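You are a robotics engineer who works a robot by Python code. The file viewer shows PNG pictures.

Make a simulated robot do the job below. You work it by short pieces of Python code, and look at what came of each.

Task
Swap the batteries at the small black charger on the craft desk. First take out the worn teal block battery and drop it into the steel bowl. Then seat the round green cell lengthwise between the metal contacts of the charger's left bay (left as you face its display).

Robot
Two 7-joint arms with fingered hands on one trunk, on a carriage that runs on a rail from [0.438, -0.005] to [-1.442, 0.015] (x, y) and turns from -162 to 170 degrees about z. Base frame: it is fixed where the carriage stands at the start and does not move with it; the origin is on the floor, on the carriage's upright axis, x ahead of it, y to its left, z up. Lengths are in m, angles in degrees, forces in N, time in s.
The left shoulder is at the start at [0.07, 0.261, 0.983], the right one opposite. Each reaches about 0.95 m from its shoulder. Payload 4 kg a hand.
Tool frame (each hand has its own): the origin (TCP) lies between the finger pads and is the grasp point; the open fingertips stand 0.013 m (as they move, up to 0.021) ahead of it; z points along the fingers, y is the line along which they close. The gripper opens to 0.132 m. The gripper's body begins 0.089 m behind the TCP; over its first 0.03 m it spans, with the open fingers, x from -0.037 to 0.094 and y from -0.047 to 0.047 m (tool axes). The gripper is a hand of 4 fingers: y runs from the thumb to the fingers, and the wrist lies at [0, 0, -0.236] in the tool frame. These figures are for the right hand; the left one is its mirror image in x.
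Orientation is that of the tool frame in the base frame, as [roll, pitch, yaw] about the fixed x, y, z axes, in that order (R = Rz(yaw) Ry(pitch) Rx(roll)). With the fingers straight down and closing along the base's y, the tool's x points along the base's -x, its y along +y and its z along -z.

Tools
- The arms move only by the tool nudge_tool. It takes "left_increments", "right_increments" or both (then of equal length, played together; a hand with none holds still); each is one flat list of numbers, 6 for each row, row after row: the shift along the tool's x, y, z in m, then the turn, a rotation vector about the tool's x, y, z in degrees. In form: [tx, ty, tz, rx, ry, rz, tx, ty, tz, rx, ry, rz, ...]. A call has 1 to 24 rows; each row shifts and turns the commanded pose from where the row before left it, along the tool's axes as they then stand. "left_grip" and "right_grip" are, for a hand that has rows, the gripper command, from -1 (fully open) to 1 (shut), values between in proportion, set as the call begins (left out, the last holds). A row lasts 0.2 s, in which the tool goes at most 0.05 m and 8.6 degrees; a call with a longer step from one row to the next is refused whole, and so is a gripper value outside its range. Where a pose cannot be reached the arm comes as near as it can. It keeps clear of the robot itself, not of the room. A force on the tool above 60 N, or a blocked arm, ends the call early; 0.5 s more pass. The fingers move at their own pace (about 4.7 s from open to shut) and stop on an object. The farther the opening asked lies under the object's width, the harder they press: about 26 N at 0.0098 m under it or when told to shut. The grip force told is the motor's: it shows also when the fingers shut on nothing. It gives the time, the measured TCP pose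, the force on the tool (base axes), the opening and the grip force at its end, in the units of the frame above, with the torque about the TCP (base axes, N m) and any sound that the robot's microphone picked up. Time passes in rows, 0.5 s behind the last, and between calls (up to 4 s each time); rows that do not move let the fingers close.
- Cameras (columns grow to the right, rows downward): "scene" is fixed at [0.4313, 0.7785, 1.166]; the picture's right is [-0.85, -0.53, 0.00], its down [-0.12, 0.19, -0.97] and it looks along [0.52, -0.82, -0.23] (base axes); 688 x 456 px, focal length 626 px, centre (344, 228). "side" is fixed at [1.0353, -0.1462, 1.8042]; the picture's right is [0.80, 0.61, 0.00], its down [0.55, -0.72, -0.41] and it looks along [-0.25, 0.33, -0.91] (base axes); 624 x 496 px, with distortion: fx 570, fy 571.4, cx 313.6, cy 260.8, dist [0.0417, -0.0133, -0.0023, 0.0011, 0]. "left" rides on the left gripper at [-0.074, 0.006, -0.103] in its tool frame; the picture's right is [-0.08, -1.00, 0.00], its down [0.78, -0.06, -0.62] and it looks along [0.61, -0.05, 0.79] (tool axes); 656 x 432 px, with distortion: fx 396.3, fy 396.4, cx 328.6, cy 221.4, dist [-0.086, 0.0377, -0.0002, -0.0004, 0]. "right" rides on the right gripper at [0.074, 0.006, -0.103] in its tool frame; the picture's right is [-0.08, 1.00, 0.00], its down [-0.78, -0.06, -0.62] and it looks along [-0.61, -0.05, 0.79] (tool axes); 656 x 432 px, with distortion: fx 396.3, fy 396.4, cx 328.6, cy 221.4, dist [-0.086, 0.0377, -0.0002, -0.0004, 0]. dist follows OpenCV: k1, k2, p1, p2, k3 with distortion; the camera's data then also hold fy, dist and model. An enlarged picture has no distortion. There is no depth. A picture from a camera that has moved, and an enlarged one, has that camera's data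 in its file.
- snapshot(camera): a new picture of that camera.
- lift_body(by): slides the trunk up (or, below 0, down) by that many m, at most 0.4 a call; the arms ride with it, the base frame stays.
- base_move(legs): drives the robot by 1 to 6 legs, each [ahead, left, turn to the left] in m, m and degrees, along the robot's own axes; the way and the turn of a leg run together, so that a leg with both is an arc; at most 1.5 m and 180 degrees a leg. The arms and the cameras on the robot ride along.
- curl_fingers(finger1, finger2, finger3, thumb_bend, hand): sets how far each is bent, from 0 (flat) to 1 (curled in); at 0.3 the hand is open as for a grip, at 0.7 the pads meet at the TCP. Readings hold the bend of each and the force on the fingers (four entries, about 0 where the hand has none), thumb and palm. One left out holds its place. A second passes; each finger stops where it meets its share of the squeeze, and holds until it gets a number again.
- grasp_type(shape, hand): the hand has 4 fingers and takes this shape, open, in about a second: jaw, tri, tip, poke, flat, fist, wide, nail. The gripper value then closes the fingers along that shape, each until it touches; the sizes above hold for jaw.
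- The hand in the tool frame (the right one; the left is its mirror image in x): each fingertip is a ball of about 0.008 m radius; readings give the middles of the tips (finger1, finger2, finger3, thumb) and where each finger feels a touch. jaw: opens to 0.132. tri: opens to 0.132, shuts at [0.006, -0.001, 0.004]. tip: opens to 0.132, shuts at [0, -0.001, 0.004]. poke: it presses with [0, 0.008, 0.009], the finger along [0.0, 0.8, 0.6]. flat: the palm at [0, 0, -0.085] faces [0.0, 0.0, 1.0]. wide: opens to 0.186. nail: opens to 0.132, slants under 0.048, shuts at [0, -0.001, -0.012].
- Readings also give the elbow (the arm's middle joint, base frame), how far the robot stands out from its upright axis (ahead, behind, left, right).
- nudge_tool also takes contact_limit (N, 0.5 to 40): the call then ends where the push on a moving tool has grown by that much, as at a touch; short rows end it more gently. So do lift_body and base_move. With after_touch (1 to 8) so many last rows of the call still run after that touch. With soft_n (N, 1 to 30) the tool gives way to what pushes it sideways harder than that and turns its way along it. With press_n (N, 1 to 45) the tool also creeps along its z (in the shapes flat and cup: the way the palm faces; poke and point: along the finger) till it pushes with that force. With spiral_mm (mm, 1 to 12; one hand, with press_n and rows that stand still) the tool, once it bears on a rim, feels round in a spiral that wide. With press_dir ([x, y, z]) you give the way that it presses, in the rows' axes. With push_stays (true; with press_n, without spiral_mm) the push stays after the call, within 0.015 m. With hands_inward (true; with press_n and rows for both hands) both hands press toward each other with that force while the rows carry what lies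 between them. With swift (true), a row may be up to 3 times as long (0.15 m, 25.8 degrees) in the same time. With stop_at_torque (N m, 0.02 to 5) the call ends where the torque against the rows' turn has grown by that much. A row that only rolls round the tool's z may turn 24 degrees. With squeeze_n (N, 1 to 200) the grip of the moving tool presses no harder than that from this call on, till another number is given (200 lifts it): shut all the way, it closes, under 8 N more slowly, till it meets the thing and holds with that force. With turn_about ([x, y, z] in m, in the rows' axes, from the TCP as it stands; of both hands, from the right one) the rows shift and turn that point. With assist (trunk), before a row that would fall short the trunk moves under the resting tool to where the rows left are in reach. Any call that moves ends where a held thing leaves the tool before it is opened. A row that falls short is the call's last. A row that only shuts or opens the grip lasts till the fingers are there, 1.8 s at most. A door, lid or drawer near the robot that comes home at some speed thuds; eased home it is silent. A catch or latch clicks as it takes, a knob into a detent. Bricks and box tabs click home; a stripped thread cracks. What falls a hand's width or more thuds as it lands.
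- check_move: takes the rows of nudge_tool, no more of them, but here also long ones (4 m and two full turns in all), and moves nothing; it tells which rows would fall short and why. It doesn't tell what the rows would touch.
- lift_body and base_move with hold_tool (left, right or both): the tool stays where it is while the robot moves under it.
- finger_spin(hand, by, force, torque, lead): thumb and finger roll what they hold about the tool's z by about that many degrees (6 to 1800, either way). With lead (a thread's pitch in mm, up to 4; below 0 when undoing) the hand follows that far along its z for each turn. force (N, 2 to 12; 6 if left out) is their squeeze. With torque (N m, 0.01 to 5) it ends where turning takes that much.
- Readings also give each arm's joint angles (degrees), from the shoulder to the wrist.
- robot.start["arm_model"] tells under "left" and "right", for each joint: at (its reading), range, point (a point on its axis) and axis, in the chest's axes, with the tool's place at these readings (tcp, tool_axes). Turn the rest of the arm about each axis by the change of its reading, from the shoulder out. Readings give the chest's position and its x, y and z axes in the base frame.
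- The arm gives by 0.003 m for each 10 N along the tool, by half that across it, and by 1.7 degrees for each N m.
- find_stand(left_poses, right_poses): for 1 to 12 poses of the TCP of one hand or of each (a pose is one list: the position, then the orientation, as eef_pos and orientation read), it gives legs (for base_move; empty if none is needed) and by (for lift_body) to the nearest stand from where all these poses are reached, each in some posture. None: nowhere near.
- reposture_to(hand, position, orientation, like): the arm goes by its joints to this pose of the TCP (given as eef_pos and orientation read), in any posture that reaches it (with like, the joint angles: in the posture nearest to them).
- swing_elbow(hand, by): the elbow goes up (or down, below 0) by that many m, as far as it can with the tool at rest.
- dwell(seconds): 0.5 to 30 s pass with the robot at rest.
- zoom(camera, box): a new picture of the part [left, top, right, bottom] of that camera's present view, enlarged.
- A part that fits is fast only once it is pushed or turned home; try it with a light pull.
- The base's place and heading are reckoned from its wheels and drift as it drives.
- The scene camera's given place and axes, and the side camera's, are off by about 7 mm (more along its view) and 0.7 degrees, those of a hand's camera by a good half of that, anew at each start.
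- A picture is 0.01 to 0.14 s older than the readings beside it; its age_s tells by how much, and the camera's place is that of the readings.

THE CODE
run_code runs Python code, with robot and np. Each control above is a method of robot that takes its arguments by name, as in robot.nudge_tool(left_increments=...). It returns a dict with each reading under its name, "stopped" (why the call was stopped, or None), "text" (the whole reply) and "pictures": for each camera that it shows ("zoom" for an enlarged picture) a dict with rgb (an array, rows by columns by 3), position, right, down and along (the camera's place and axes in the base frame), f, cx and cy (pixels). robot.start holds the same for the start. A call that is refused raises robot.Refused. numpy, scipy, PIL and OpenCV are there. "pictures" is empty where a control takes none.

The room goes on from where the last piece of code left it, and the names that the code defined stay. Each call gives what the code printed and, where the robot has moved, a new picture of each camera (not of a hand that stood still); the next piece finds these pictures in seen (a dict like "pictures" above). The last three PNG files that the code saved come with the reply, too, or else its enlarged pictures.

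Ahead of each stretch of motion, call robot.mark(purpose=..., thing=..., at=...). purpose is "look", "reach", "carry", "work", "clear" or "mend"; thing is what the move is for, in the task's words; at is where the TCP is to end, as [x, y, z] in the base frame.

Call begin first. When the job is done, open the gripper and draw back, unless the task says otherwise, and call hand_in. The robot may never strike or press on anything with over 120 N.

Request:
begin()

```text
The code runs in /workdir/runs/start0.
time_s: 0.0
left_eef_pos: [0.578, 0.3402, 1.0488]
left_orientation: [-180.0, 0.1, -179.9]
left_wrist_force: [-0.1, 0.4, 0.1]
left_wrist_torque: [0.0, 0.04, 0.0]
left_finger_gap: 0.132
left_gripper_force: 0.1
left_shape: jaw
left_bend: [0.3, 0.3, 0.3, 0.3]
left_finger forces: [0.0, 0.1, 0.1, 0.1, 0.0, 0.0]
left_fingertips: [[-0.0231, 0.0741, 0.0057], [0.0004, 0.0735, 0.0046], [0.0232, 0.0731, 0.0051], [0.0005, -0.0754, 0.0046]]
left_joint angles: [122.4, 42.8, -95.4, 64.3, -75.2, 115.2, -66.3]
left_elbow: [0.3196, 0.489, 1.1364]
right_eef_pos: [0.6362, -0.2078, 1.0002]
right_orientation: [179.9, 0.0, 180.0]
right_wrist_force: [0.1, 0.2, -0.2]
right_wrist_torque: [0.01, -0.04, 0.01]
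right_finger_gap: 0.1319
right_gripper_force: 0.0
right_shape: jaw
right_bend: [0.3, 0.3, 0.3, 0.3]
right_finger forces: [0.0, 0.1, 0.0, 0.1, 0.0, 0.0]
right_fingertips: [[0.023, 0.0748, 0.005], [0.0002, 0.0738, 0.0054], [-0.0229, 0.0737, 0.0044], [0.0004, -0.0744, 0.0049]]
right_joint angles: [107.5, 25.6, -77.7, 55.3, -87.8, 115.2, 121.8]
right_elbow: [0.4003, -0.3952, 1.0928]
trunk travel left (down, up): [-0.46, 0.48]
robot x, y, heading: [0.0039, -0.0028, -0.1]
stands out: [0.726, 1.653, 0.56, 0.47]
chest position: [-0.0001, 0.0004, 0.9829]
chest axes: [[1.0, 0.0, 0.0], [0.0, 1.0, 0.0], [0.0, 0.0, 1.0]]
at 0 s; pictures: scene, right, left, side
```

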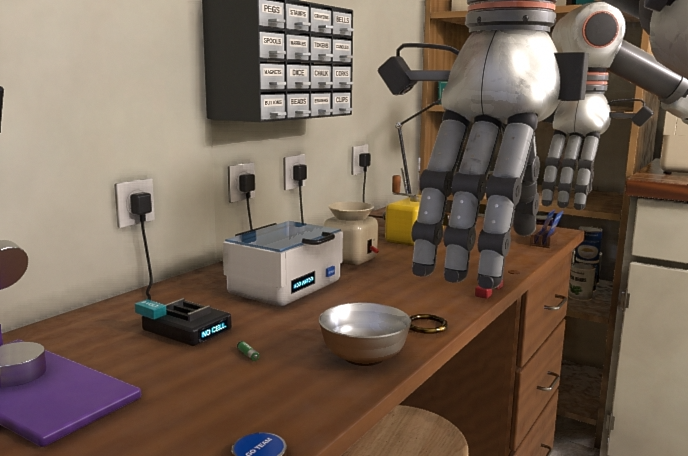

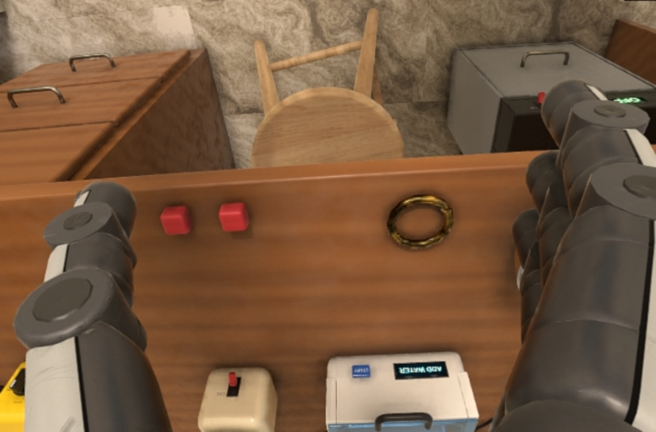

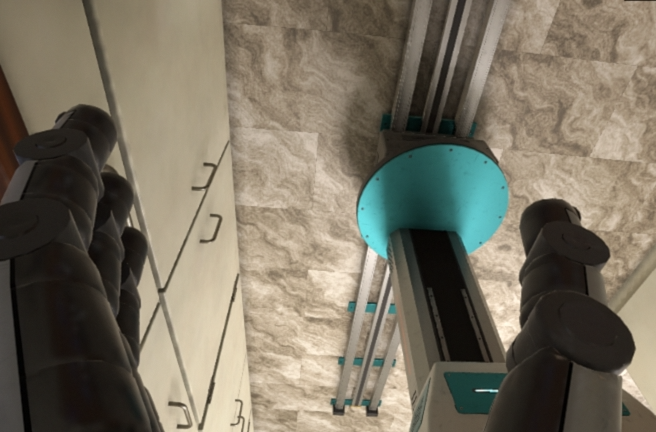

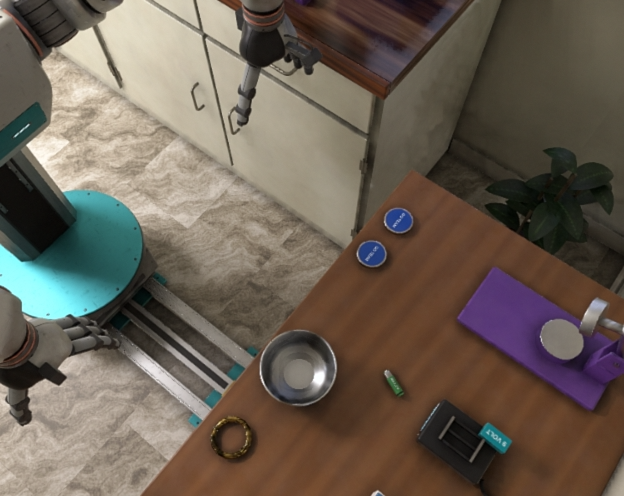

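```python
import json
from PIL import Image
print(robot.start.keys())
for k,v in robot.start['pictures'].items():
    print(k,{a:b for a,b in v.items() if a!='rgb'})
print(robot.start['arm_model'])
z1=robot.zoom(camera='scene',box=[120,270,280,376])
z2=robot.zoom(camera='side',box=[400,380,530,490])
z3=robot.zoom(camera='side',box=[360,355,430,411])
for z in (z1,z2,z3):
    print(z['text'])
    print({a:b for a,b in z['pictures']['zoom'].items() if a!='rgb'})
```

```text
dict_keys(['stopped', 'text', 'time_s', 'left_eef_pos', 'left_orientation', 'left_wrist_force', 'left_wrist_torque', 'left_finger_gap', 'left_gripper_force', 'left_shape', 'left_bend', 'left_finger forces', 'left_fingertips', 'left_joint angles', 'left_elbow', 'right_eef_pos', 'right_orientation', 'right_wrist_force', 'right_wrist_torque', 'right_finger_gap', 'right_gripper_force', 'right_shape', 'right_bend', 'right_finger forces', 'right_fingertips', 'right_joint angles', 'right_elbow', 'trunk travel left (down, up)', 'robot x, y, heading', 'stands out', 'chest position', 'chest axes', 'pictures', 'arm_model'])
scene {'position': array([0.4313, 0.7785, 1.166 ]), 'right': array([-0.8456, -0.5338,  0.    ]), 'down': array([-0.1205,  0.1909, -0.9742]), 'along': array([ 0.52  , -0.8238, -0.2257]), 'f': 626.4, 'cx': 344.0, 'cy': 228.0, 'age_s': 0.118}
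right {'position': array([ 0.5622, -0.2023,  1.1018]), 'right': array([ 7.850e-02,  9.969e-01, -8.000e-04]), 'down': array([ 0.7849, -0.0614,  0.6165]), 'along': array([ 0.6146, -0.049 , -0.7874]), 'f': 396.3, 'cx': 328.6, 'cy': 221.4, 'fy': 396.4, 'dist': array([-0.086 ,  0.0377, -0.0002, -0.0004,  0.    ]), 'model': 'radial', 'age_s': 0.11}
left {'position': array([0.6526, 0.3457, 1.1532]), 'right': array([ 7.69e-02, -9.97e-01, -6.00e-04]), 'down': array([-0.785 , -0.0609,  0.6165]), 'along': array([-0.6147, -0.047 , -0.7874]), 'f': 396.3, 'cx': 328.6, 'cy': 221.4, 'fy': 396.4, 'dist': array([-0.086 ,  0.0377, -0.0002, -0.0004,  0.    ]), 'model': 'radial', 'age_s': 0.123}
side {'position': array([ 1.0353, -0.1462,  1.8042]), 'right': array([0.7962, 0.6051, 0.    ]), 'down': array([ 0.5507, -0.7247, -0.4143]), 'along': array([-0.2507,  0.3298, -0.9102]), 'f': 570.0, 'cx': 313.6, 'cy': 260.8, 'fy': 571.4, 'dist': array([ 0.0417, -0.0133, -0.0023,  0.0011,  0.    ]), 'model': 'radial', 'age_s': 0.104}
{'left': {'at': [122.36, 42.76, -95.37, 64.29, -75.18, 115.16, -66.28], 'range': [[-66.0, 170.0], [-23.0, 147.0], [-147.0, 147.0], [2.0, 144.0], [-164.0, 164.0], [-115.0, 115.0], [-172.0, 172.0]], 'point': [[0.07, 0.1879, 0.0], [0.07, 0.261, 0.0], [0.1393, 0.3369, 0.0439], [0.3205, 0.4911, 0.1553], [0.4172, 0.4817, 0.2075], [0.5773, 0.3406, 0.303], [0.5773, 0.3406, 0.248]], 'axis': [[0.0, -1.0, 0.0], [-0.5353, 0.0, 0.8447], [-0.6202, -0.6789, -0.393], [0.4792, 0.0688, -0.875], [-0.8286, 0.3641, -0.4252], [0.4023, 0.9155, 0.0], [-0.0001, 0.0, 1.0]], 'slides': [False, False, False, False, False, False, False], 'tcp': [0.5773, 0.3406, 0.0667], 'tool_axes': [[-1.0, 0.0, -0.0001], [0.0, 1.0, 0.0], [0.0001, 0.0, -1.0]]}, 'right': {'at': [107.46, 25.61, -77.7, 55.26, -87.83, 115.16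, 121.85], 'range': [[-66.0, 170.0], [-23.0, 147.0], [-147.0, 147.0], [2.0, 144.0], [-164.0, 164.0], [-115.0, 115.0], [-172.0, 172.0]], 'point': [[0.07, -0.1879, 0.0], [0.07, -0.261, 0.0], [0.1662, -0.3094, 0.0302], [0.4011, -0.3945, 0.1111], [0.4985, -0.3708, 0.1572], [0.6371, -0.2085, 0.2527], [0.6371, -0.2085, 0.1977]], 'axis': [[0.0, -1.0, 0.0], [0.3, 0.0, -0.9539], [0.8602, -0.4322, 0.2705], [-0.3809, -0.1921, 0.9044], [0.7688, 0.4777, 0.4252], [-0.5278, 0.8494, 0.0], [0.0, 0.0001, -1.0]], 'slides': [False, False, False, False, False, False, False], 'tcp': [0.6371, -0.2085, 0.0164], 'tool_axes': [[-1.0, -0.0001, 0.0], [-0.0001, 1.0, 0.0001], [0.0, 0.0001, -1.0]]}}
4.30 times; it has an f, cx and cy of its own
{'position': array([0.4313, 0.7785, 1.166 ]), 'right': array([-0.8456, -0.5338,  0.    ]), 'down': array([-0.1205,  0.1909, -0.9742]), 'along': array([ 0.52  , -0.8238, -0.2257]), 'f': 2693.6, 'cx': 963.2, 'cy': -180.5, 'age_s': 0.118}
4.54 times; it has an f, cx and cy of its own
{'position': array([ 1.0353, -0.1462,  1.8042]), 'right': array([0.7962, 0.6051, 0.    ]), 'down': array([ 0.5507, -0.7247, -0.4143]), 'along': array([-0.2507,  0.3298, -0.9102]), 'f': 2589.5, 'cx': -370.7, 'cy': -537.4, 'age_s': 0.104}
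8.90 times; it has an f, cx and cy of its own
{'position': array([ 1.0353, -0.1462,  1.8042]), 'right': array([0.7962, 0.6051, 0.    ]), 'down': array([ 0.5507, -0.7247, -0.4143]), 'along': array([-0.2507,  0.3298, -0.9102]), 'f': 5071.3, 'cx': -410.2, 'cy': -834.8, 'age_s': 0.104}
at 0 s; pictures: 002_zoom.png, 003_zoom.png, 004_zoom.png
```

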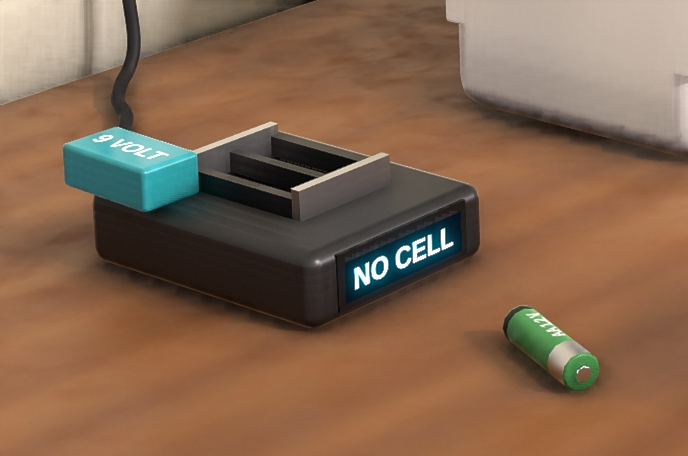

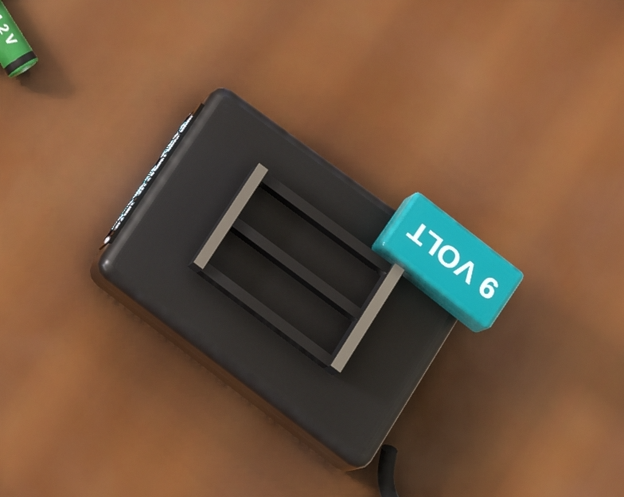

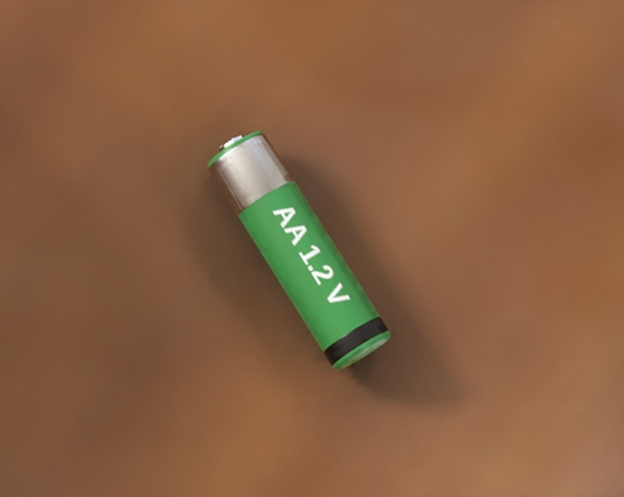

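```python
import cv2
from scipy.spatial.transform import Rotation as Rot
def ray(p,u,v):
    fy=p.get('fy',p['f'])
    if 'dist' in p and p['dist'] is not None:
        K=np.array([[p['f'],0,p['cx']],[0,fy,p['cy']],[0,0,1]])
        x,y=cv2.undistortPoints(np.array([[[u,v]]],float),K,np.array(p['dist'],float))[0,0]
    else:
        x=(u-p['cx'])/p['f'];y=(v-p['cy'])/fy
    d=x*np.array(p['right'])+y*np.array(p['down'])+np.array(p['along'])
    return np.array(p['position']),d/np.linalg.norm(d)
def tri(*rs):
    A=np.zeros((3,3));b=np.zeros(3)
    for o,d in rs:
        M=np.eye(3)-np.outer(d,d);A+=M;b+=M@o
    X=np.linalg.solve(A,b)
    return X,[float(np.linalg.norm((np.eye(3)-np.outer(d,d))@(X-o))) for o,d in rs]
def onz(p,u,v,z):
    o,d=ray(p,u,v);return o+d*(z-o[2])/d[2]
def proj(p,X):
    X=np.atleast_2d(X)-np.array(p['position'])
    c=np.stack([X@np.array(p['right']),X@np.array(p['down']),X@np.array(p['along'])],1)
    fy=p.get('fy',p['f'])
    K=np.array([[p['f'],0,p['cx']],[0,fy,p['cy']],[0,0,1]])
    dist=np.array(p['dist'],float) if 'dist' in p else np.zeros(5)
    return cv2.projectPoints(c,np.zeros(3),np.zeros(3),K,dist)[0][:,0]
np.set_printoptions(precision=4,suppress=True)
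A=z1['pictures']['zoom'];B=z2['pictures']['zoom'];C=z3['pictures']['zoom']
pairs={'front plate left top':((297,189),(264,166)),'front plate right top':((386,154),(198,266)),
'rear plate right top':((273,123),(336,370)),
'9V top rear-left':((64,144),(524,274)),'9V top rear-right':((119,127),(484,332)),'9V top front-left':((143,173),(419,194)),'9V top front-right':((198,152),(380,250))}
for k,(a,b) in pairs.items():
    print(k,*tri(ray(A,*a),ray(B,*b)))
print('cell +',*tri(ray(A,583,374),ray(C,231,143)))
print('cell mid',*tri(ray(A,550,347),ray(C,298,250)))
zz=robot.zoom(camera='scene',box=[300,280,460,386])
zz2=robot.zoom(camera='side',box=[190,315,370,470])
zz3=robot.zoom(camera='scene',box=[155,290,225,336])
```

```text
front plate left top [1.1272 0.1269 0.8143] [0.0012160026765197876, 0.0012160026765198032]
front plate right top [1.1269 0.0815 0.8138] [0.0013636902879905512, 0.0013636902879907715]
rear plate right top [1.1863 0.0811 0.8146] [0.001890223363790119, 0.0018902233637900724]
9V top rear-left [1.2231 0.1504 0.82  ] [0.0019527938081189643, 0.0019527938081189762]
9V top rear-right [1.2222 0.1245 0.8189] [0.0025888729393217526, 0.002588872939321913]
9V top front-left [1.1783 0.1524 0.8182] [0.0017608988559821633, 0.0017608988559820403]
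9V top front-right [1.1774 0.1265 0.8184] [0.002234360194301584, 0.0022343601943016008]
cell + [0.9908 0.1311 0.7772] [0.0012053608187101471, 0.0012053608187099422]
cell mid [1.0139 0.1211 0.7776] [0.0012246968857593137, 0.0012246968857594477]
at 0 s; pictures: 005_zoom.png, 006_zoom.png, 007_zoom.png
```

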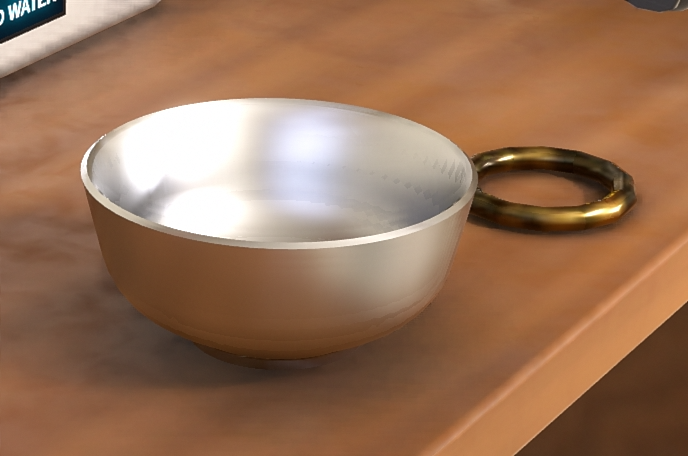

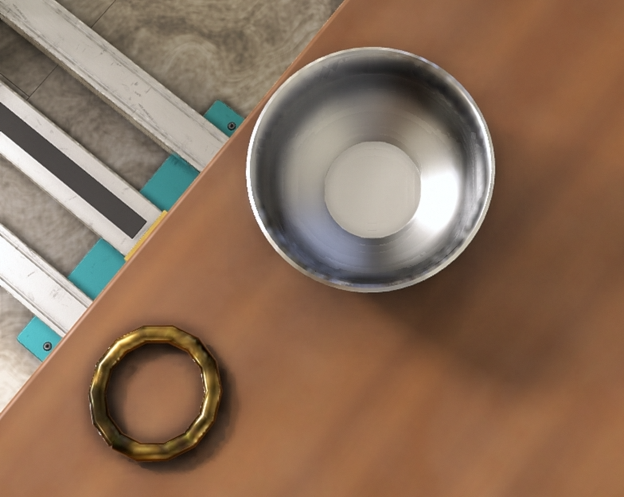

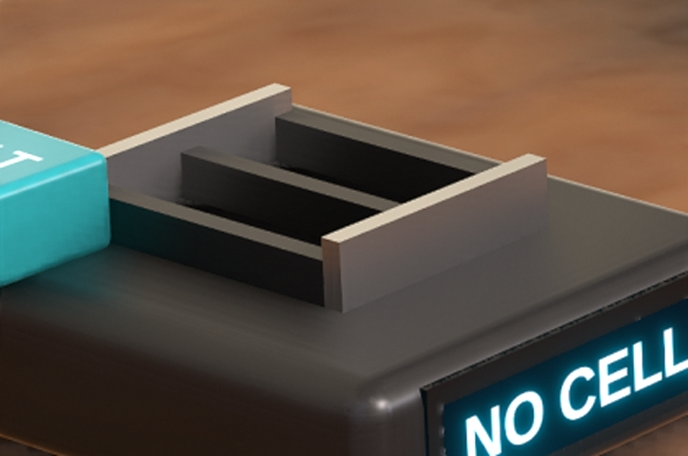

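```python
D=zz['pictures']['zoom'];E=zz2['pictures']['zoom'];F=zz3['pictures']['zoom']
S=robot.start['pictures']
print('bowl rim centre',*tri(ray(D,279,170),ray(E,371,170)))
print('ring',*tri(ray(D,548,186),ray(E,155,392)), tri(ray(D,548,186),ray(E,155,392),ray(S['right'],420,222)))
for uv in [(247,170),(495,170),(371,47),(371,292)]:
    print(onz(E,*uv,0.825))
print('desk edge',onz(S['side'],413,171,0.77),onz(S['side'],142,494,0.77),onz(S['side'],622,468,0.77))
print('desk scene far corner',onz(S['scene'],583,231,0.77),'back edge',onz(S['scene'],10,334,0.77),onz(S['scene'],200,270,0.77))
for n,uv in dict(c1=(219,88),c2=(91,270),c3=(366,470)).items(): print(n,onz(B,*uv,0.80))
def onx(p,u,v,x):
    o,d=ray(p,u,v);return o+d*(x-o[0])/d[0]
print('plug',onx(S['scene'],141,203,1.36),'drawers',onx(S['scene'],208,120,1.40))
print('cell ends',onz(C,236,151,0.777),onz(C,361,350,0.777))
poses=[[1.20,0.1385,0.815,180,0,180],[1.20,0.1385,0.93,180,0,180],[0.88,0.04,0.86,180,0,180],[1.014,0.121,0.783,180,0,158],[1.156,0.115,0.82,180,0,180]]
r=robot.find_stand(left_poses=poses);print(r['text'])
```

```text
bowl rim centre [0.8681 0.0295 0.8272] [0.0002723343232329188, 0.00027233432323280944]
ring [ 0.8398 -0.1278  0.7743] [0.0012408796953534214, 0.0012408796953534505] (array([ 0.8369, -0.1266,  0.7706]), [0.004603365057276899, 0.0034100688041058167, 0.006266813103822913])
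[ 0.8147 -0.0105  0.825 ]
[0.9212 0.0705 0.825 ]
[0.8256 0.0846 0.825 ]
[ 0.9078 -0.0212  0.825 ]
desk edge [0.7924 0.5247 0.77  ] [ 0.7807 -0.2856  0.77  ] [1.3977 0.2373 0.77  ]
desk scene far corner [ 0.7696 -0.9862  0.77  ] back edge [1.395  0.2646 0.77  ] [ 1.3924 -0.1581  0.77  ]
c1 [1.0985 0.1446 0.8   ]
c2 [1.0961 0.0584 0.8   ]
c3 [1.2134 0.06   0.8   ]
plug [1.36   0.013  0.9488] drawers [ 1.4    -0.2122  1.0888]
cell ends [0.9916 0.1296 0.777 ] [1.0343 0.1114 0.777 ]
legs: [[0.4357, -0.0046, 0.0], [0.0, 0.0, -30.0]]
by: 0.1
at 0 s; pictures: scene, side
```

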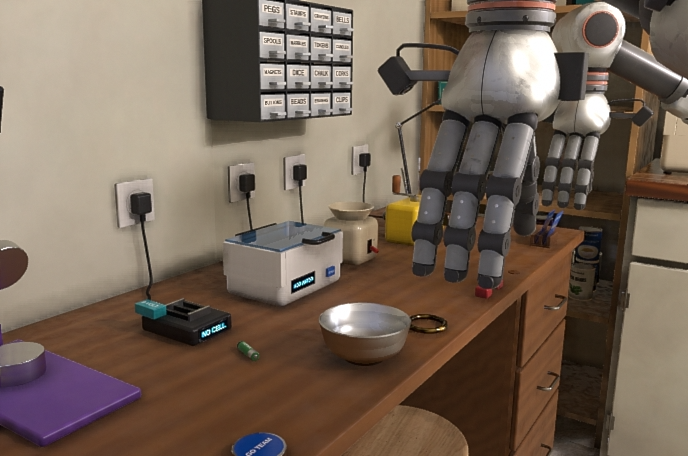

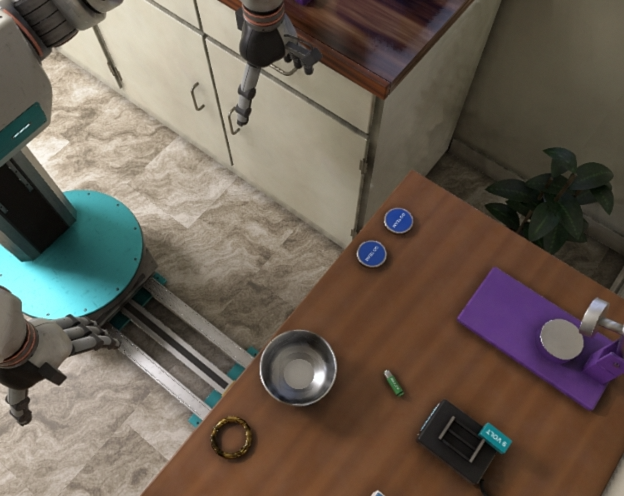

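```python
a=robot.zoom(camera='scene',box=[380,80,688,310])
b=robot.zoom(camera='side',box=[0,170,300,460])
c=robot.zoom(camera='side',box=[190,0,350,140])
```

```text
at 0 s; pictures: 010_zoom.png, 011_zoom.png, 012_zoom.png
```

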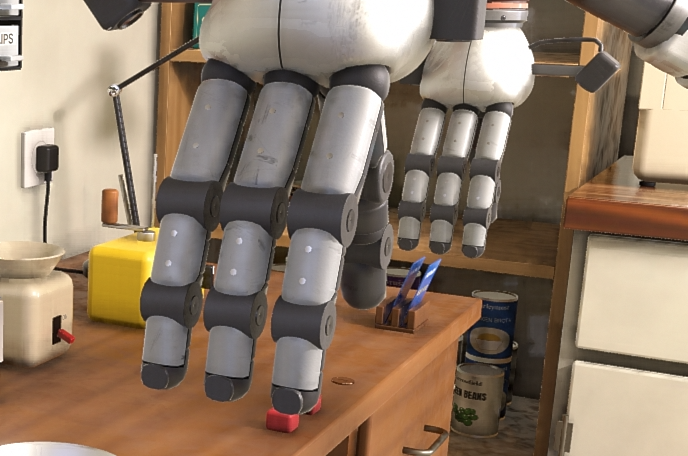

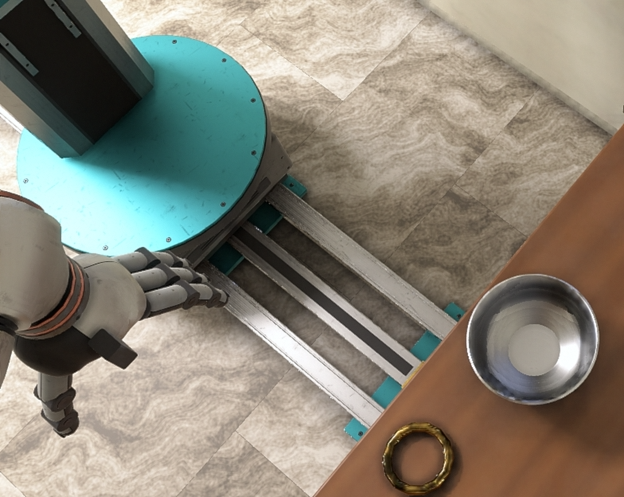

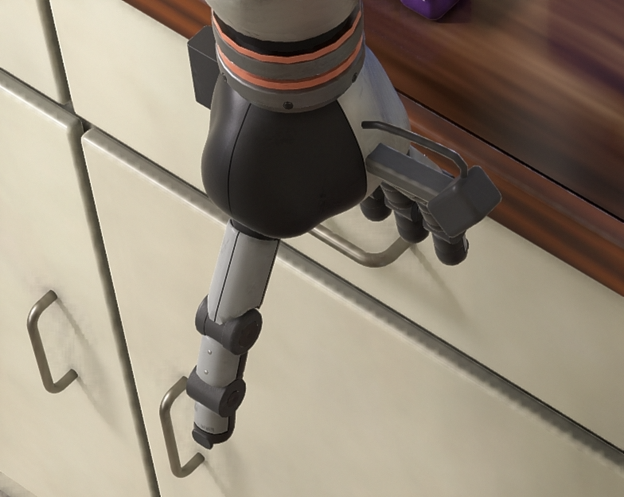

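```python
from scipy.optimize import least_squares
AM=robot.start['arm_model']['left']
q0=np.array(AM['at']);PT=np.array(AM['point']);AX=np.array(AM['axis']);AX/=np.linalg.norm(AX,axis=1)[:,None]
RG=np.array(AM['range'])
def fk(q):
    R=np.eye(3);t=np.zeros(3);pts=[]
    for i in range(7):
        pts.append(R@PT[i]+t)
        Ri=Rot.from_rotvec(AX[i]*np.radians(q[i]-q0[i])).as_matrix()
        t=R@(PT[i]-Ri@PT[i])+t;R=R@Ri
    return R@np.array(AM['tcp'])+t,R@np.array(AM['tool_axes']).T,np.array(pts)
def rpy(o): return Rot.from_euler('xyz',o,degrees=True).as_matrix()
def ik(p,R,chest,head,qi):
    Rc=Rot.from_euler('z',head,degrees=True).as_matrix()
    pl=Rc.T@(np.array(p)-chest);Rl=Rc.T@R
    def f(q):
        a,b,_=fk(q)
        return np.r_[(a-pl)*1000,Rot.from_matrix(b@Rl.T).as_rotvec()*300,(q-qi)*0.003]
    s=least_squares(f,np.clip(qi,RG[:,0]+.1,RG[:,1]-.1),bounds=(RG[:,0],RG[:,1]))
    return s.x,np.linalg.norm(s.fun[:6]),(Rc@fk(s.x)[2].T).T+chest
for bx,head,dz in [(0.43,-30,0.1),(0.43,-20,0.1),(0.43,-25,0.1),(0.43,-25,0.0),(0.43,-25,0.2)]:
    print(bx,head,dz);q=q0
    for P in poses:
        q,e,pts=ik(P[:3],rpy(P[3:]),np.array([bx,-0.005,0.983+dz]),head,q)
        print('  ',np.round(q),round(e,2),pts[3])
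```

```text
0.43 -30 0.1
   [  96.   62. -106.   68.  -83.   82.  -54.] 0.0 [0.9536 0.3566 1.0962]
   [ 107.   61. -103.   67.  -83.   95.  -55.] 0.0 [0.9502 0.3553 1.1362]
   [ 104.   63. -104.  130.  -86.   85.    6.] 0.0 [0.9474 0.364  1.1238]
   [  98.   75. -110.  110.  -92.   78.  -47.] 0.0 [0.9068 0.4272 1.0899]
   [  99.   64. -107.   79.  -85.   81.  -45.] 0.0 [0.9468 0.3688 1.1024]
0.43 -20 0.1
   [  93.   44. -102.   56.  -83.   83.  -58.] 0.0 [0.9382 0.3391 1.0901]
   [ 103.   43. -101.   55.  -81.   94.  -59.] 0.0 [0.9344 0.3363 1.1412]
   [ 101.   48. -101.  121.  -85.   84.    2.] 0.0 [0.9239 0.3676 1.1288]
   [  94.   58. -106.  101.  -90.   78.  -49.] 0.0 [0.8964 0.4232 1.0909]
   [  95.   47. -103.   69.  -83.   82.  -49.] 0.0 [0.9315 0.3561 1.0984]
0.43 -25 0.1
   [  94.   53. -104.   63.  -83.   82.  -56.] 0.0 [0.9471 0.3496 1.0937]
   [ 104.   52. -102.   61.  -82.   94.  -57.] 0.0 [0.9434 0.3477 1.1399]
   [ 102.   55. -102.  125.  -86.   84.    4.] 0.0 [0.937  0.3657 1.1271]
   [  96.   66. -108.  106.  -91.   77.  -48.] 0.0 [0.9033 0.4256 1.0916]
   [  96.   55. -105.   74.  -84.   82.  -47.] 0.0 [0.9404 0.3636 1.1012]
0.43 -25 0.0
   [ 103.   53. -102.   62.  -82.   92.  -56.] 0.0 [0.9438 0.349  1.0338]
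   [ 113.   48. -101.   54.  -81.  104.  -60.] 0.0 [0.9411 0.3289 1.0826]
   [ 115.   55. -101.  122.  -72.   91.    2.] 0.0 [0.9236 0.3691 1.0808]
   [ 108.   67. -107.  106.  -83.   88.  -49.] 0.0 [0.8957 0.4312 1.028 ]
   [ 107.   55. -106.   73.  -80.   91.  -48.] 0.0 [0.9353 0.363  1.046 ]
0.43 -25 0.2
   [  84.   50. -104.   58.  -83.   72.  -58.] 0.0 [0.9513 0.3356 1.1493]
   [  95.   53. -103.   63.  -83.   84.  -56.] 0.0 [0.9465 0.3506 1.1989]
   [  88.   54. -104.  124.  -99.   78.    5.] 0.0 [0.9433 0.3579 1.169 ]
   [  83.   63. -107.  100.  -98.   68.  -48.] 0.0 [0.9131 0.4093 1.1497]
   [  84.   53. -103.   71.  -87.   73.  -48.] 0.0 [0.9447 0.3525 1.1523]
at 0 s; pictures: none, as the robot has not moved
```

```python
a1=robot.zoom(camera='scene',box=[0,60,160,166])
a2=robot.zoom(camera='side',box=[444,250,624,420])
z4=robot.zoom(camera='side',box=[425,405,515,477])
```

```text
at 0 s; pictures: 013_zoom.png, 014_zoom.png, 015_zoom.png
```

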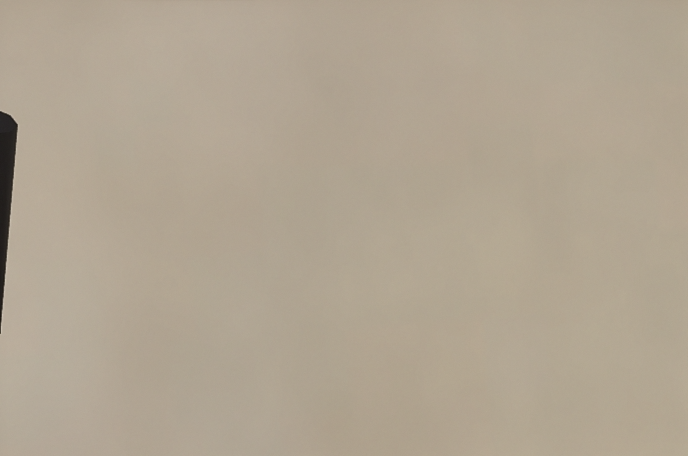

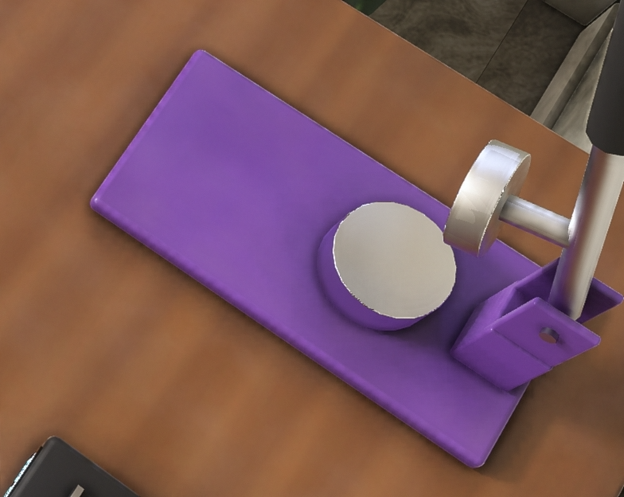

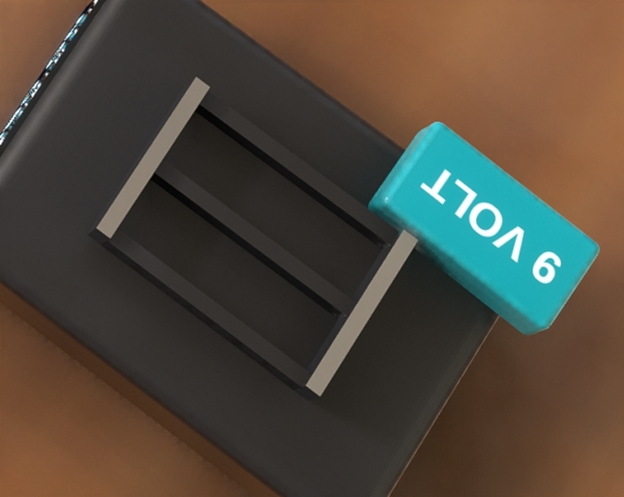

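```python
G=z4['pictures']['zoom']
for n,uv in dict(fL_out=(196,78),fL_in=(210,87),fR_out=(96,228),fR_in=(110,238),rL_in=(404,230),rL_out=(417,239),rR_in=(306,385),rR_out=(320,395)).items(): print(n,onz(G,*uv,0.814))
robot.mark(purpose='reach',thing='worn teal block battery',at=[1.09,0.10,1.049])
r=robot.base_move(legs=[[0.43,-0.0046,-22.0]])
print(r['text'])
```

```text
fL_out [1.1244 0.1256 0.814 ]
fL_in [1.1283 0.1259 0.814 ]
fR_out [1.1238 0.0807 0.814 ]
fR_in [1.1277 0.0808 0.814 ]
rL_in [1.1832 0.1253 0.814 ]
rL_out [1.1867 0.1253 0.814 ]
rR_in [1.1826 0.0803 0.814 ]
rR_out [1.1864 0.0804 0.814 ]
time_s: 3.0
left_eef_pos: [1.0862, 0.0923, 1.0496]
left_orientation: [179.9, 0.0, 157.7]
left_wrist_force: [-0.1, 0.6, 0.1]
left_wrist_torque: [-0.02, 0.02, -0.02]
left_finger_gap: 0.132
left_gripper_force: 0.0
left_shape: jaw
left_bend: [0.3, 0.3, 0.3, 0.3]
left_finger forces: [0.0, 0.1, 0.1, 0.0, 0.0, 0.0]
left_fingertips: [[-0.0231, 0.0741, 0.0057], [0.0004, 0.0735, 0.0046], [0.0232, 0.0731, 0.0051], [0.0005, -0.0754, 0.0046]]
left_joint angles: [122.4, 42.8, -95.4, 64.3, -75.2, 115.2, -66.3]
left_elbow: [0.905, 0.3265, 1.1386]
right_eef_pos: [0.9315, -0.4393, 0.9998]
right_orientation: [179.9, 0.0, 157.8]
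right_wrist_force: [0.3, 0.0, -0.1]
right_wrist_torque: [-0.02, 0.02, -0.01]
right_finger_gap: 0.1319
right_gripper_force: 0.1
right_shape: jaw
right_bend: [0.3, 0.3, 0.3, 0.3]
right_finger forces: [0.0, 0.0, 0.0, 0.0, 0.0, 0.1]
right_fingertips: [[0.023, 0.0748, 0.005], [0.0002, 0.0738, 0.0054], [-0.0229, 0.0737, 0.0044], [0.0004, -0.0744, 0.0049]]
right_joint angles: [107.5, 25.6, -77.7, 55.3, -87.8, 115.2, 121.8]
right_elbow: [0.6435, -0.5223, 1.0949]
trunk travel left (down, up): [-0.46, 0.48]
robot x, y, heading: [0.4216, -0.0043, -22.4]
stands out: [0.726, 1.971, 0.56, 0.88]
chest position: [0.4223, -0.0041, 0.9827]
chest axes: [[0.9251, -0.3797, -0.0004], [0.3797, 0.9251, -0.0003], [0.0005, 0.0001, 1.0]]
at 3 s; pictures: scene, right, left, side
```

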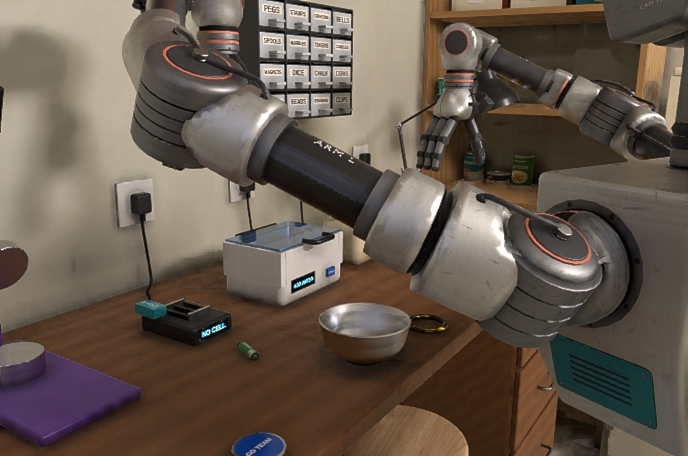

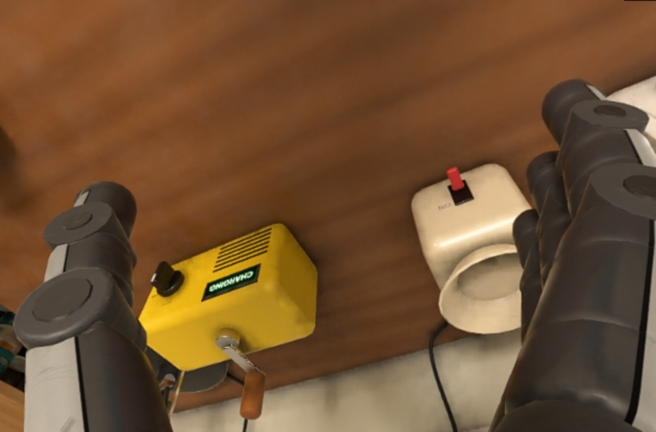

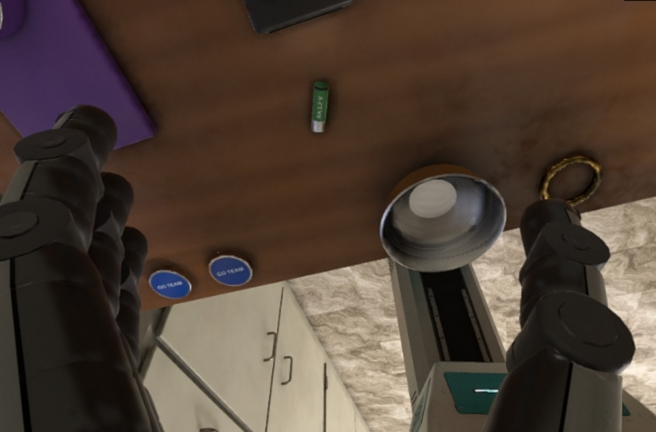

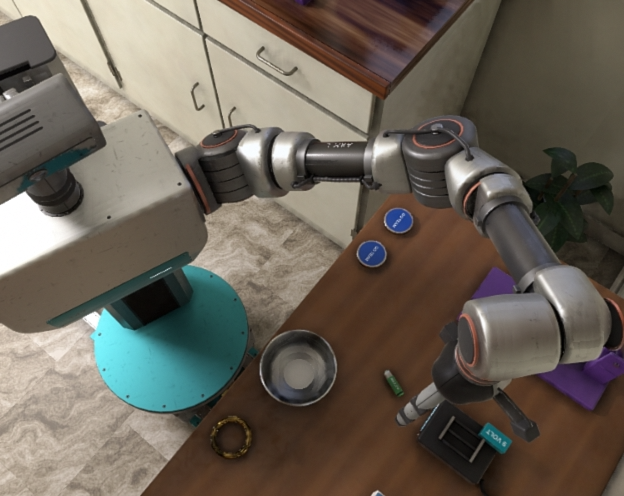

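```python
V1=dict(seen);R1=r
L1=robot.zoom(camera='left',box=[265,70,375,142])['pictures']['zoom']
L1b=robot.zoom(camera='left',box=[220,0,384,108])['pictures']['zoom']
p=V1['left'];print({a:b for a,b in p.items() if a!='rgb'})
print('cell',onz(p,320,106,0.777),'bowl',onz(p,443,222,0.827),'ring',onz(p,571,182,0.774))
```

```text
{'position': array([1.1571, 0.0682, 1.1525]), 'right': array([-0.3074, -0.9516,  0.0001]), 'down': array([-0.7482,  0.2417,  0.6179]), 'along': array([-0.588 ,  0.1899, -0.7862]), 'f': 396.3, 'cx': 328.6, 'cy': 221.4, 'fy': 396.4, 'dist': array([-0.086 ,  0.0377, -0.0002, -0.0004,  0.    ]), 'model': 'radial', 'age_s': 0.123}
cell [1.0166 0.1225 0.777 ] bowl [0.8758 0.0324 0.827 ] ring [ 0.8428 -0.1255  0.774 ]
at 3 s; pictures: 018_zoom.png, 019_zoom.png
```

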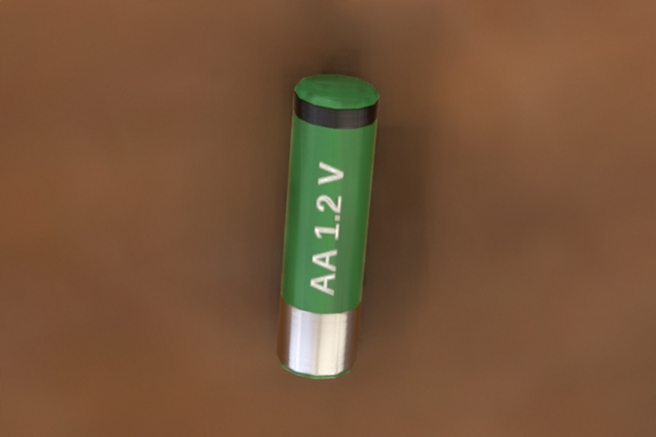

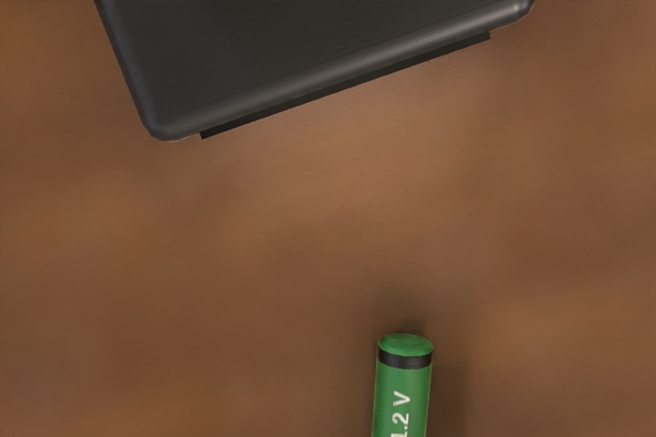

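```python
from scipy.interpolate import CubicSpline, PchipInterpolator
from scipy.spatial.transform import Slerp
CMD={'p':np.array(r['left_eef_pos'],float),'R':rpy([180,0,157.7])}
def gv(w): return float(np.clip(1-2*w/0.132,-1,1))
def plan(p1,o1,ctrl=(),vmax=0.035,wmax=6.0,nmin=2,tail=0,ease=True):
    p0,R0=CMD['p'],CMD['R'];R1_=rpy(o1) if np.ndim(o1)==1 else o1
    P=np.array([p0,*ctrl,p1],float)
    from scipy.special import comb
    u=np.linspace(0,1,400);m=len(P)-1
    cur=sum(comb(m,k)*((1-u)**(m-k)*u**k)[:,None]*P[k] for k in range(m+1))
    s=np.r_[0,np.cumsum(np.linalg.norm(np.diff(cur,axis=0),axis=1))];L=s[-1]
    rv=Rot.from_matrix(R0.T@R1_).as_rotvec();ang=np.degrees(np.linalg.norm(rv))
    k=1.5 if ease else 1.0
    n=int(max(nmin,np.ceil(k*L/vmax),np.ceil(k*ang/wmax)))
    rows=[];pp,Rp=p0,R0
    for i in range(1,n+1):
        t=i/n;e=3*t*t-2*t**3 if ease else t
        pn=np.array([np.interp(e*L,s,cur[:,j]) for j in range(3)]) if L>0 else p0
        Rn=R0@Rot.from_rotvec(rv*e).as_matrix()
        rows+=list(Rp.T@(pn-pp))+list(Rot.from_matrix(Rp.T@Rn).as_rotvec(degrees=True))
        pp,Rp=pn,Rn
    rows+=[0.0]*6*tail
    return [float(x) for x in rows],np.array(p1,float),R1_
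def show(r):
    for k in ['stopped','time_s','left_eef_pos','left_orientation','left_wrist_force','left_wrist_torque','left_finger_gap','left_gripper_force','left_finger forces','left_fingertips','left_joint angles','left_elbow','chest position']:
        print(k,r.get(k))
    for l in r['text'].split('\n'):
        if not any(l.startswith(x) for x in ['time_s','left_eef','left_ori','left_wrist','left_finger','left_gripper','left_joint','left_elbow','right_','trunk','robot x','stands','chest']): print('>>',l)
LOG=[]
def go(p1,o1,ctrl=(),vmax=0.035,wmax=6.0,nmin=2,tail=0,ease=True,**kw):
    rows,p,R=plan(p1,o1,ctrl,vmax,wmax,nmin,tail,ease)
    r=robot.nudge_tool(left_increments=rows,**kw)
    if r['stopped']: CMD['p']=np.array(r['left_eef_pos'],float);CMD['R']=rpy(r['left_orientation'])
    else: CMD['p']=p;CMD['R']=R
    LOG.append((p,R,r));show(r);return r
rows,_,_=plan([1.203,0.1395,0.875],[180,0,178],ctrl=[[1.19,0.134,0.98]])
c=robot.check_move(left_increments=rows);print(len(rows)//6,c['text'])
```

```text
10 every row is in reach
left fingertips at the last pose, as now bent (base frame): [[1.227, 0.212, 0.87], [1.204, 0.213, 0.87], [1.181, 0.214, 0.87], [1.199, 0.063, 0.871]]
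at 3 s; pictures: scene, side
```

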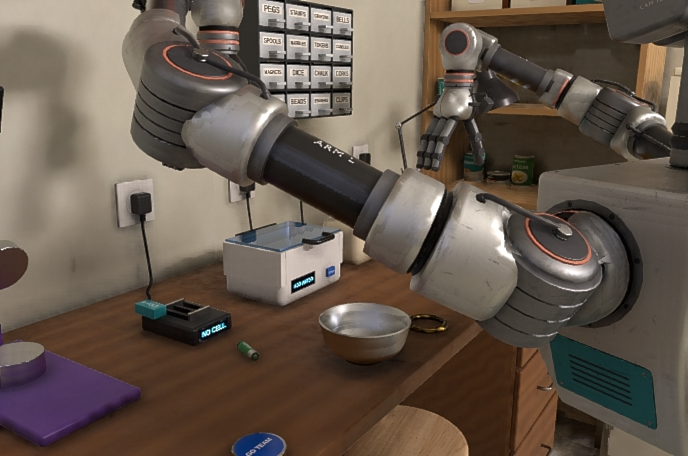

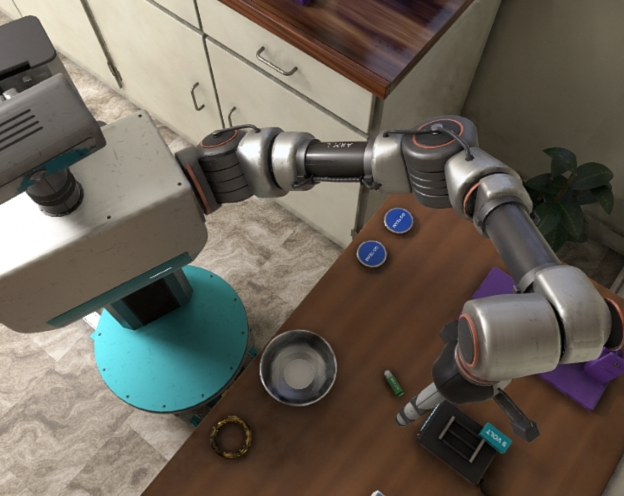

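```python
H=a2['pictures']['zoom'];I=a1['pictures']['zoom']
c1=onz(H,199,49,0.785);c2=onz(H,91,204,0.785);c3=onz(H,480,462,0.785);print(c1,c2,c3)
mid=(c1+c2)/2;d=(c3-c2)/np.linalg.norm(c3-c2);nrm=np.array([-d[1],d[0],0])
def onplane(p,u,v):
    o,dd=ray(p,u,v);return o+dd*((mid-o)@nrm)/(dd@nrm)
top=onplane(I,16,125);low=onplane(I,1,330);piv=onplane(H,568,310);print('lever',top,low,piv,onplane(H,607,152))
q=np.array(R1['left_joint angles'])
for z in (0.98,0.92,0.875,0.812):
    q,e,pts=ik([1.203,0.1395,z],rpy([180,0,178]),np.array([0.422,-0.004,0.983]),-22.3,q)
    f=pts[5]-pts[4];f/=np.linalg.norm(f);side=np.cross([0,0,1],f);side/=np.linalg.norm(side)
    lev=np.linspace(piv,top,30)
    arm=np.r_[np.linspace(pts[4],pts[5]+0.07*side,20),[pts[5]+0.105*side]]
    print(z,np.round(q),pts[3],pts[5]+0.105*side,np.min(np.linalg.norm(arm[:,None]-lev[None],axis=2),axis=1)[[0,10,19,20]])
```

```text
[1.0421 0.4254 0.785 ] [1.0414 0.289  0.785 ] [1.3114 0.2906 0.785 ]
lever [1.1657 0.3579 1.159 ] [1.1851 0.358  1.103 ] [1.2883 0.3587 0.8772] [1.2269 0.3583 1.0339]
0.98 [ 115.   38. -101.   39.  -81.  108.  -69.] [0.9282 0.2923 1.1092] [1.2702 0.2202 1.2163] [0.1545 0.1265 0.1927 0.1822]
0.92 [ 110.   42. -101.   47.  -81.  102.  -65.] [0.9314 0.3151 1.0806] [1.2751 0.2159 1.1563] [0.1518 0.12   0.1846 0.1734]
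0.875 [ 107.   44. -101.   51.  -81.   98.  -63.] [0.933  0.3261 1.0602] [1.2772 0.2138 1.1113] [0.1574 0.1211 0.1797 0.1667]
0.812 [ 101.   46. -102.   55.  -82.   92.  -62.] [0.935  0.335  1.0327] [1.279  0.212  1.0483] [0.1683 0.1267 0.1743 0.1581]
at 3 s; pictures: none, as the robot has not moved
```

```python
robot.mark(purpose='reach',thing='worn teal block battery',at=[1.203,0.1395,0.875])
r=robot.grasp_type(shape='tip',hand='left');print(r['left_fingertips'])
r=go([1.203,0.1395,0.875],[180,0,178],ctrl=[[1.19,0.134,0.98]],left_grip=gv(0.058))
R2=r;V2=r['pictures']
```

```text
[[-0.0225, 0.1001, -0.0096], [0.0004, 0.0735, 0.0046], [0.0226, 0.1003, -0.0092], [0.0005, -0.0754, 0.0046]]
stopped None
time_s 6.4
left_eef_pos [1.2019, 0.1387, 0.8757]
left_orientation [179.9, -0.1, 178.1]
left_wrist_force [0.2, 0.3, 0.2]
left_wrist_torque [0.0, -0.01, 0.02]
left_finger_gap 0.0584
left_gripper_force 0.1
left_finger forces [0.0, 0.0, 0.1, 0.0, 0.0, 0.0]
left_fingertips [[-0.0226, 0.1029, -0.0133], [0.0007, 0.0373, 0.006], [0.023, 0.1028, -0.0135], [-0.0006, -0.0387, 0.004]]
left_joint angles [109.8, 44.0, -108.0, 51.8, -76.6, 95.7, -63.4]
left_elbow [0.9311, 0.3284, 1.071]
chest position [0.422, -0.0042, 0.9828]
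>> left_shape: tip
>> left_bend: [0.01, 0.53, 0.01, 0.52]
>> left joints allow a turn about the tool's z of: [110.0, -240.0]
at 6 s; pictures: scene, left, side
```

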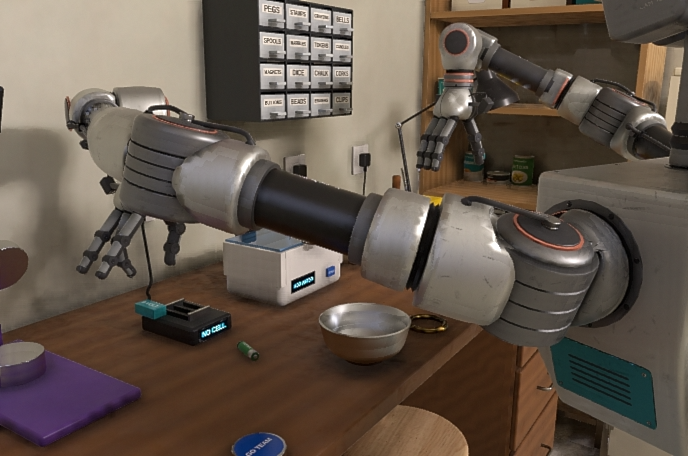

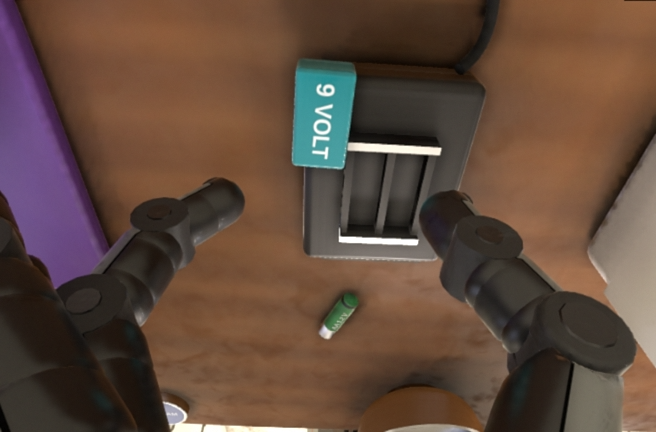

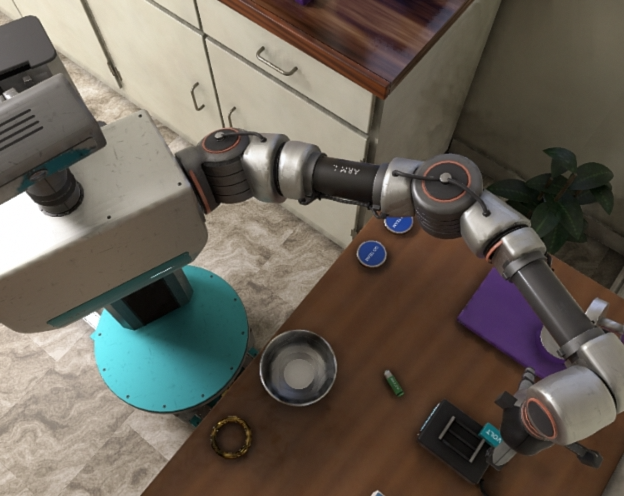

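```python
p=V2['left']
def tips(r):
    return np.array(r['left_eef_pos'])+np.array(r['left_fingertips'])@rpy(r['left_orientation']).T
T=tips(R2);print(T,proj(p,T))
L2=robot.zoom(camera='left',box=[230,45,430,177])['pictures']['zoom']
L2b=robot.zoom(camera='left',box=[280,125,490,263])['pictures']['zoom']
S2=robot.zoom(camera='scene',box=[60,225,250,351])['pictures']['zoom']
print(proj(S2,T))
for uv in [(297,71),(356,74),(291,164),(344,168)]: print(onz(p,*uv,0.819))
```

```text
Traceback (most recent call last):
  File "code12", line 2, in <module>
    p=V2['left']
      ~~^^^^^^^^
KeyError: 'left'
at 6 s; pictures: none, as the robot has not moved
```

```python
L2c=robot.zoom(camera='left',box=[285,280,395,352])['pictures']['zoom']
L2d=robot.zoom(camera='left',box=[150,155,290,247])['pictures']['zoom']
L2e=robot.zoom(camera='left',box=[385,170,525,262])['pictures']['zoom']
print(proj(L2d,T[1]),proj(L2e,T[3]), L2d['f']*0.008/np.linalg.norm(T[1]-L2d['position']))
print(L2['position'],L2c['position'],p['position'])
```

```text
Traceback (most recent call last):
  File "code13", line 5, in <module>
    print(proj(L2d,T[1]),proj(L2e,T[3]), L2d['f']*0.008/np.linalg.norm(T[1]-L2d['position']))
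                   ^
NameError: name 'T' is not defined
at 6 s; pictures: 025_zoom.png, 026_zoom.png, 027_zoom.png
```

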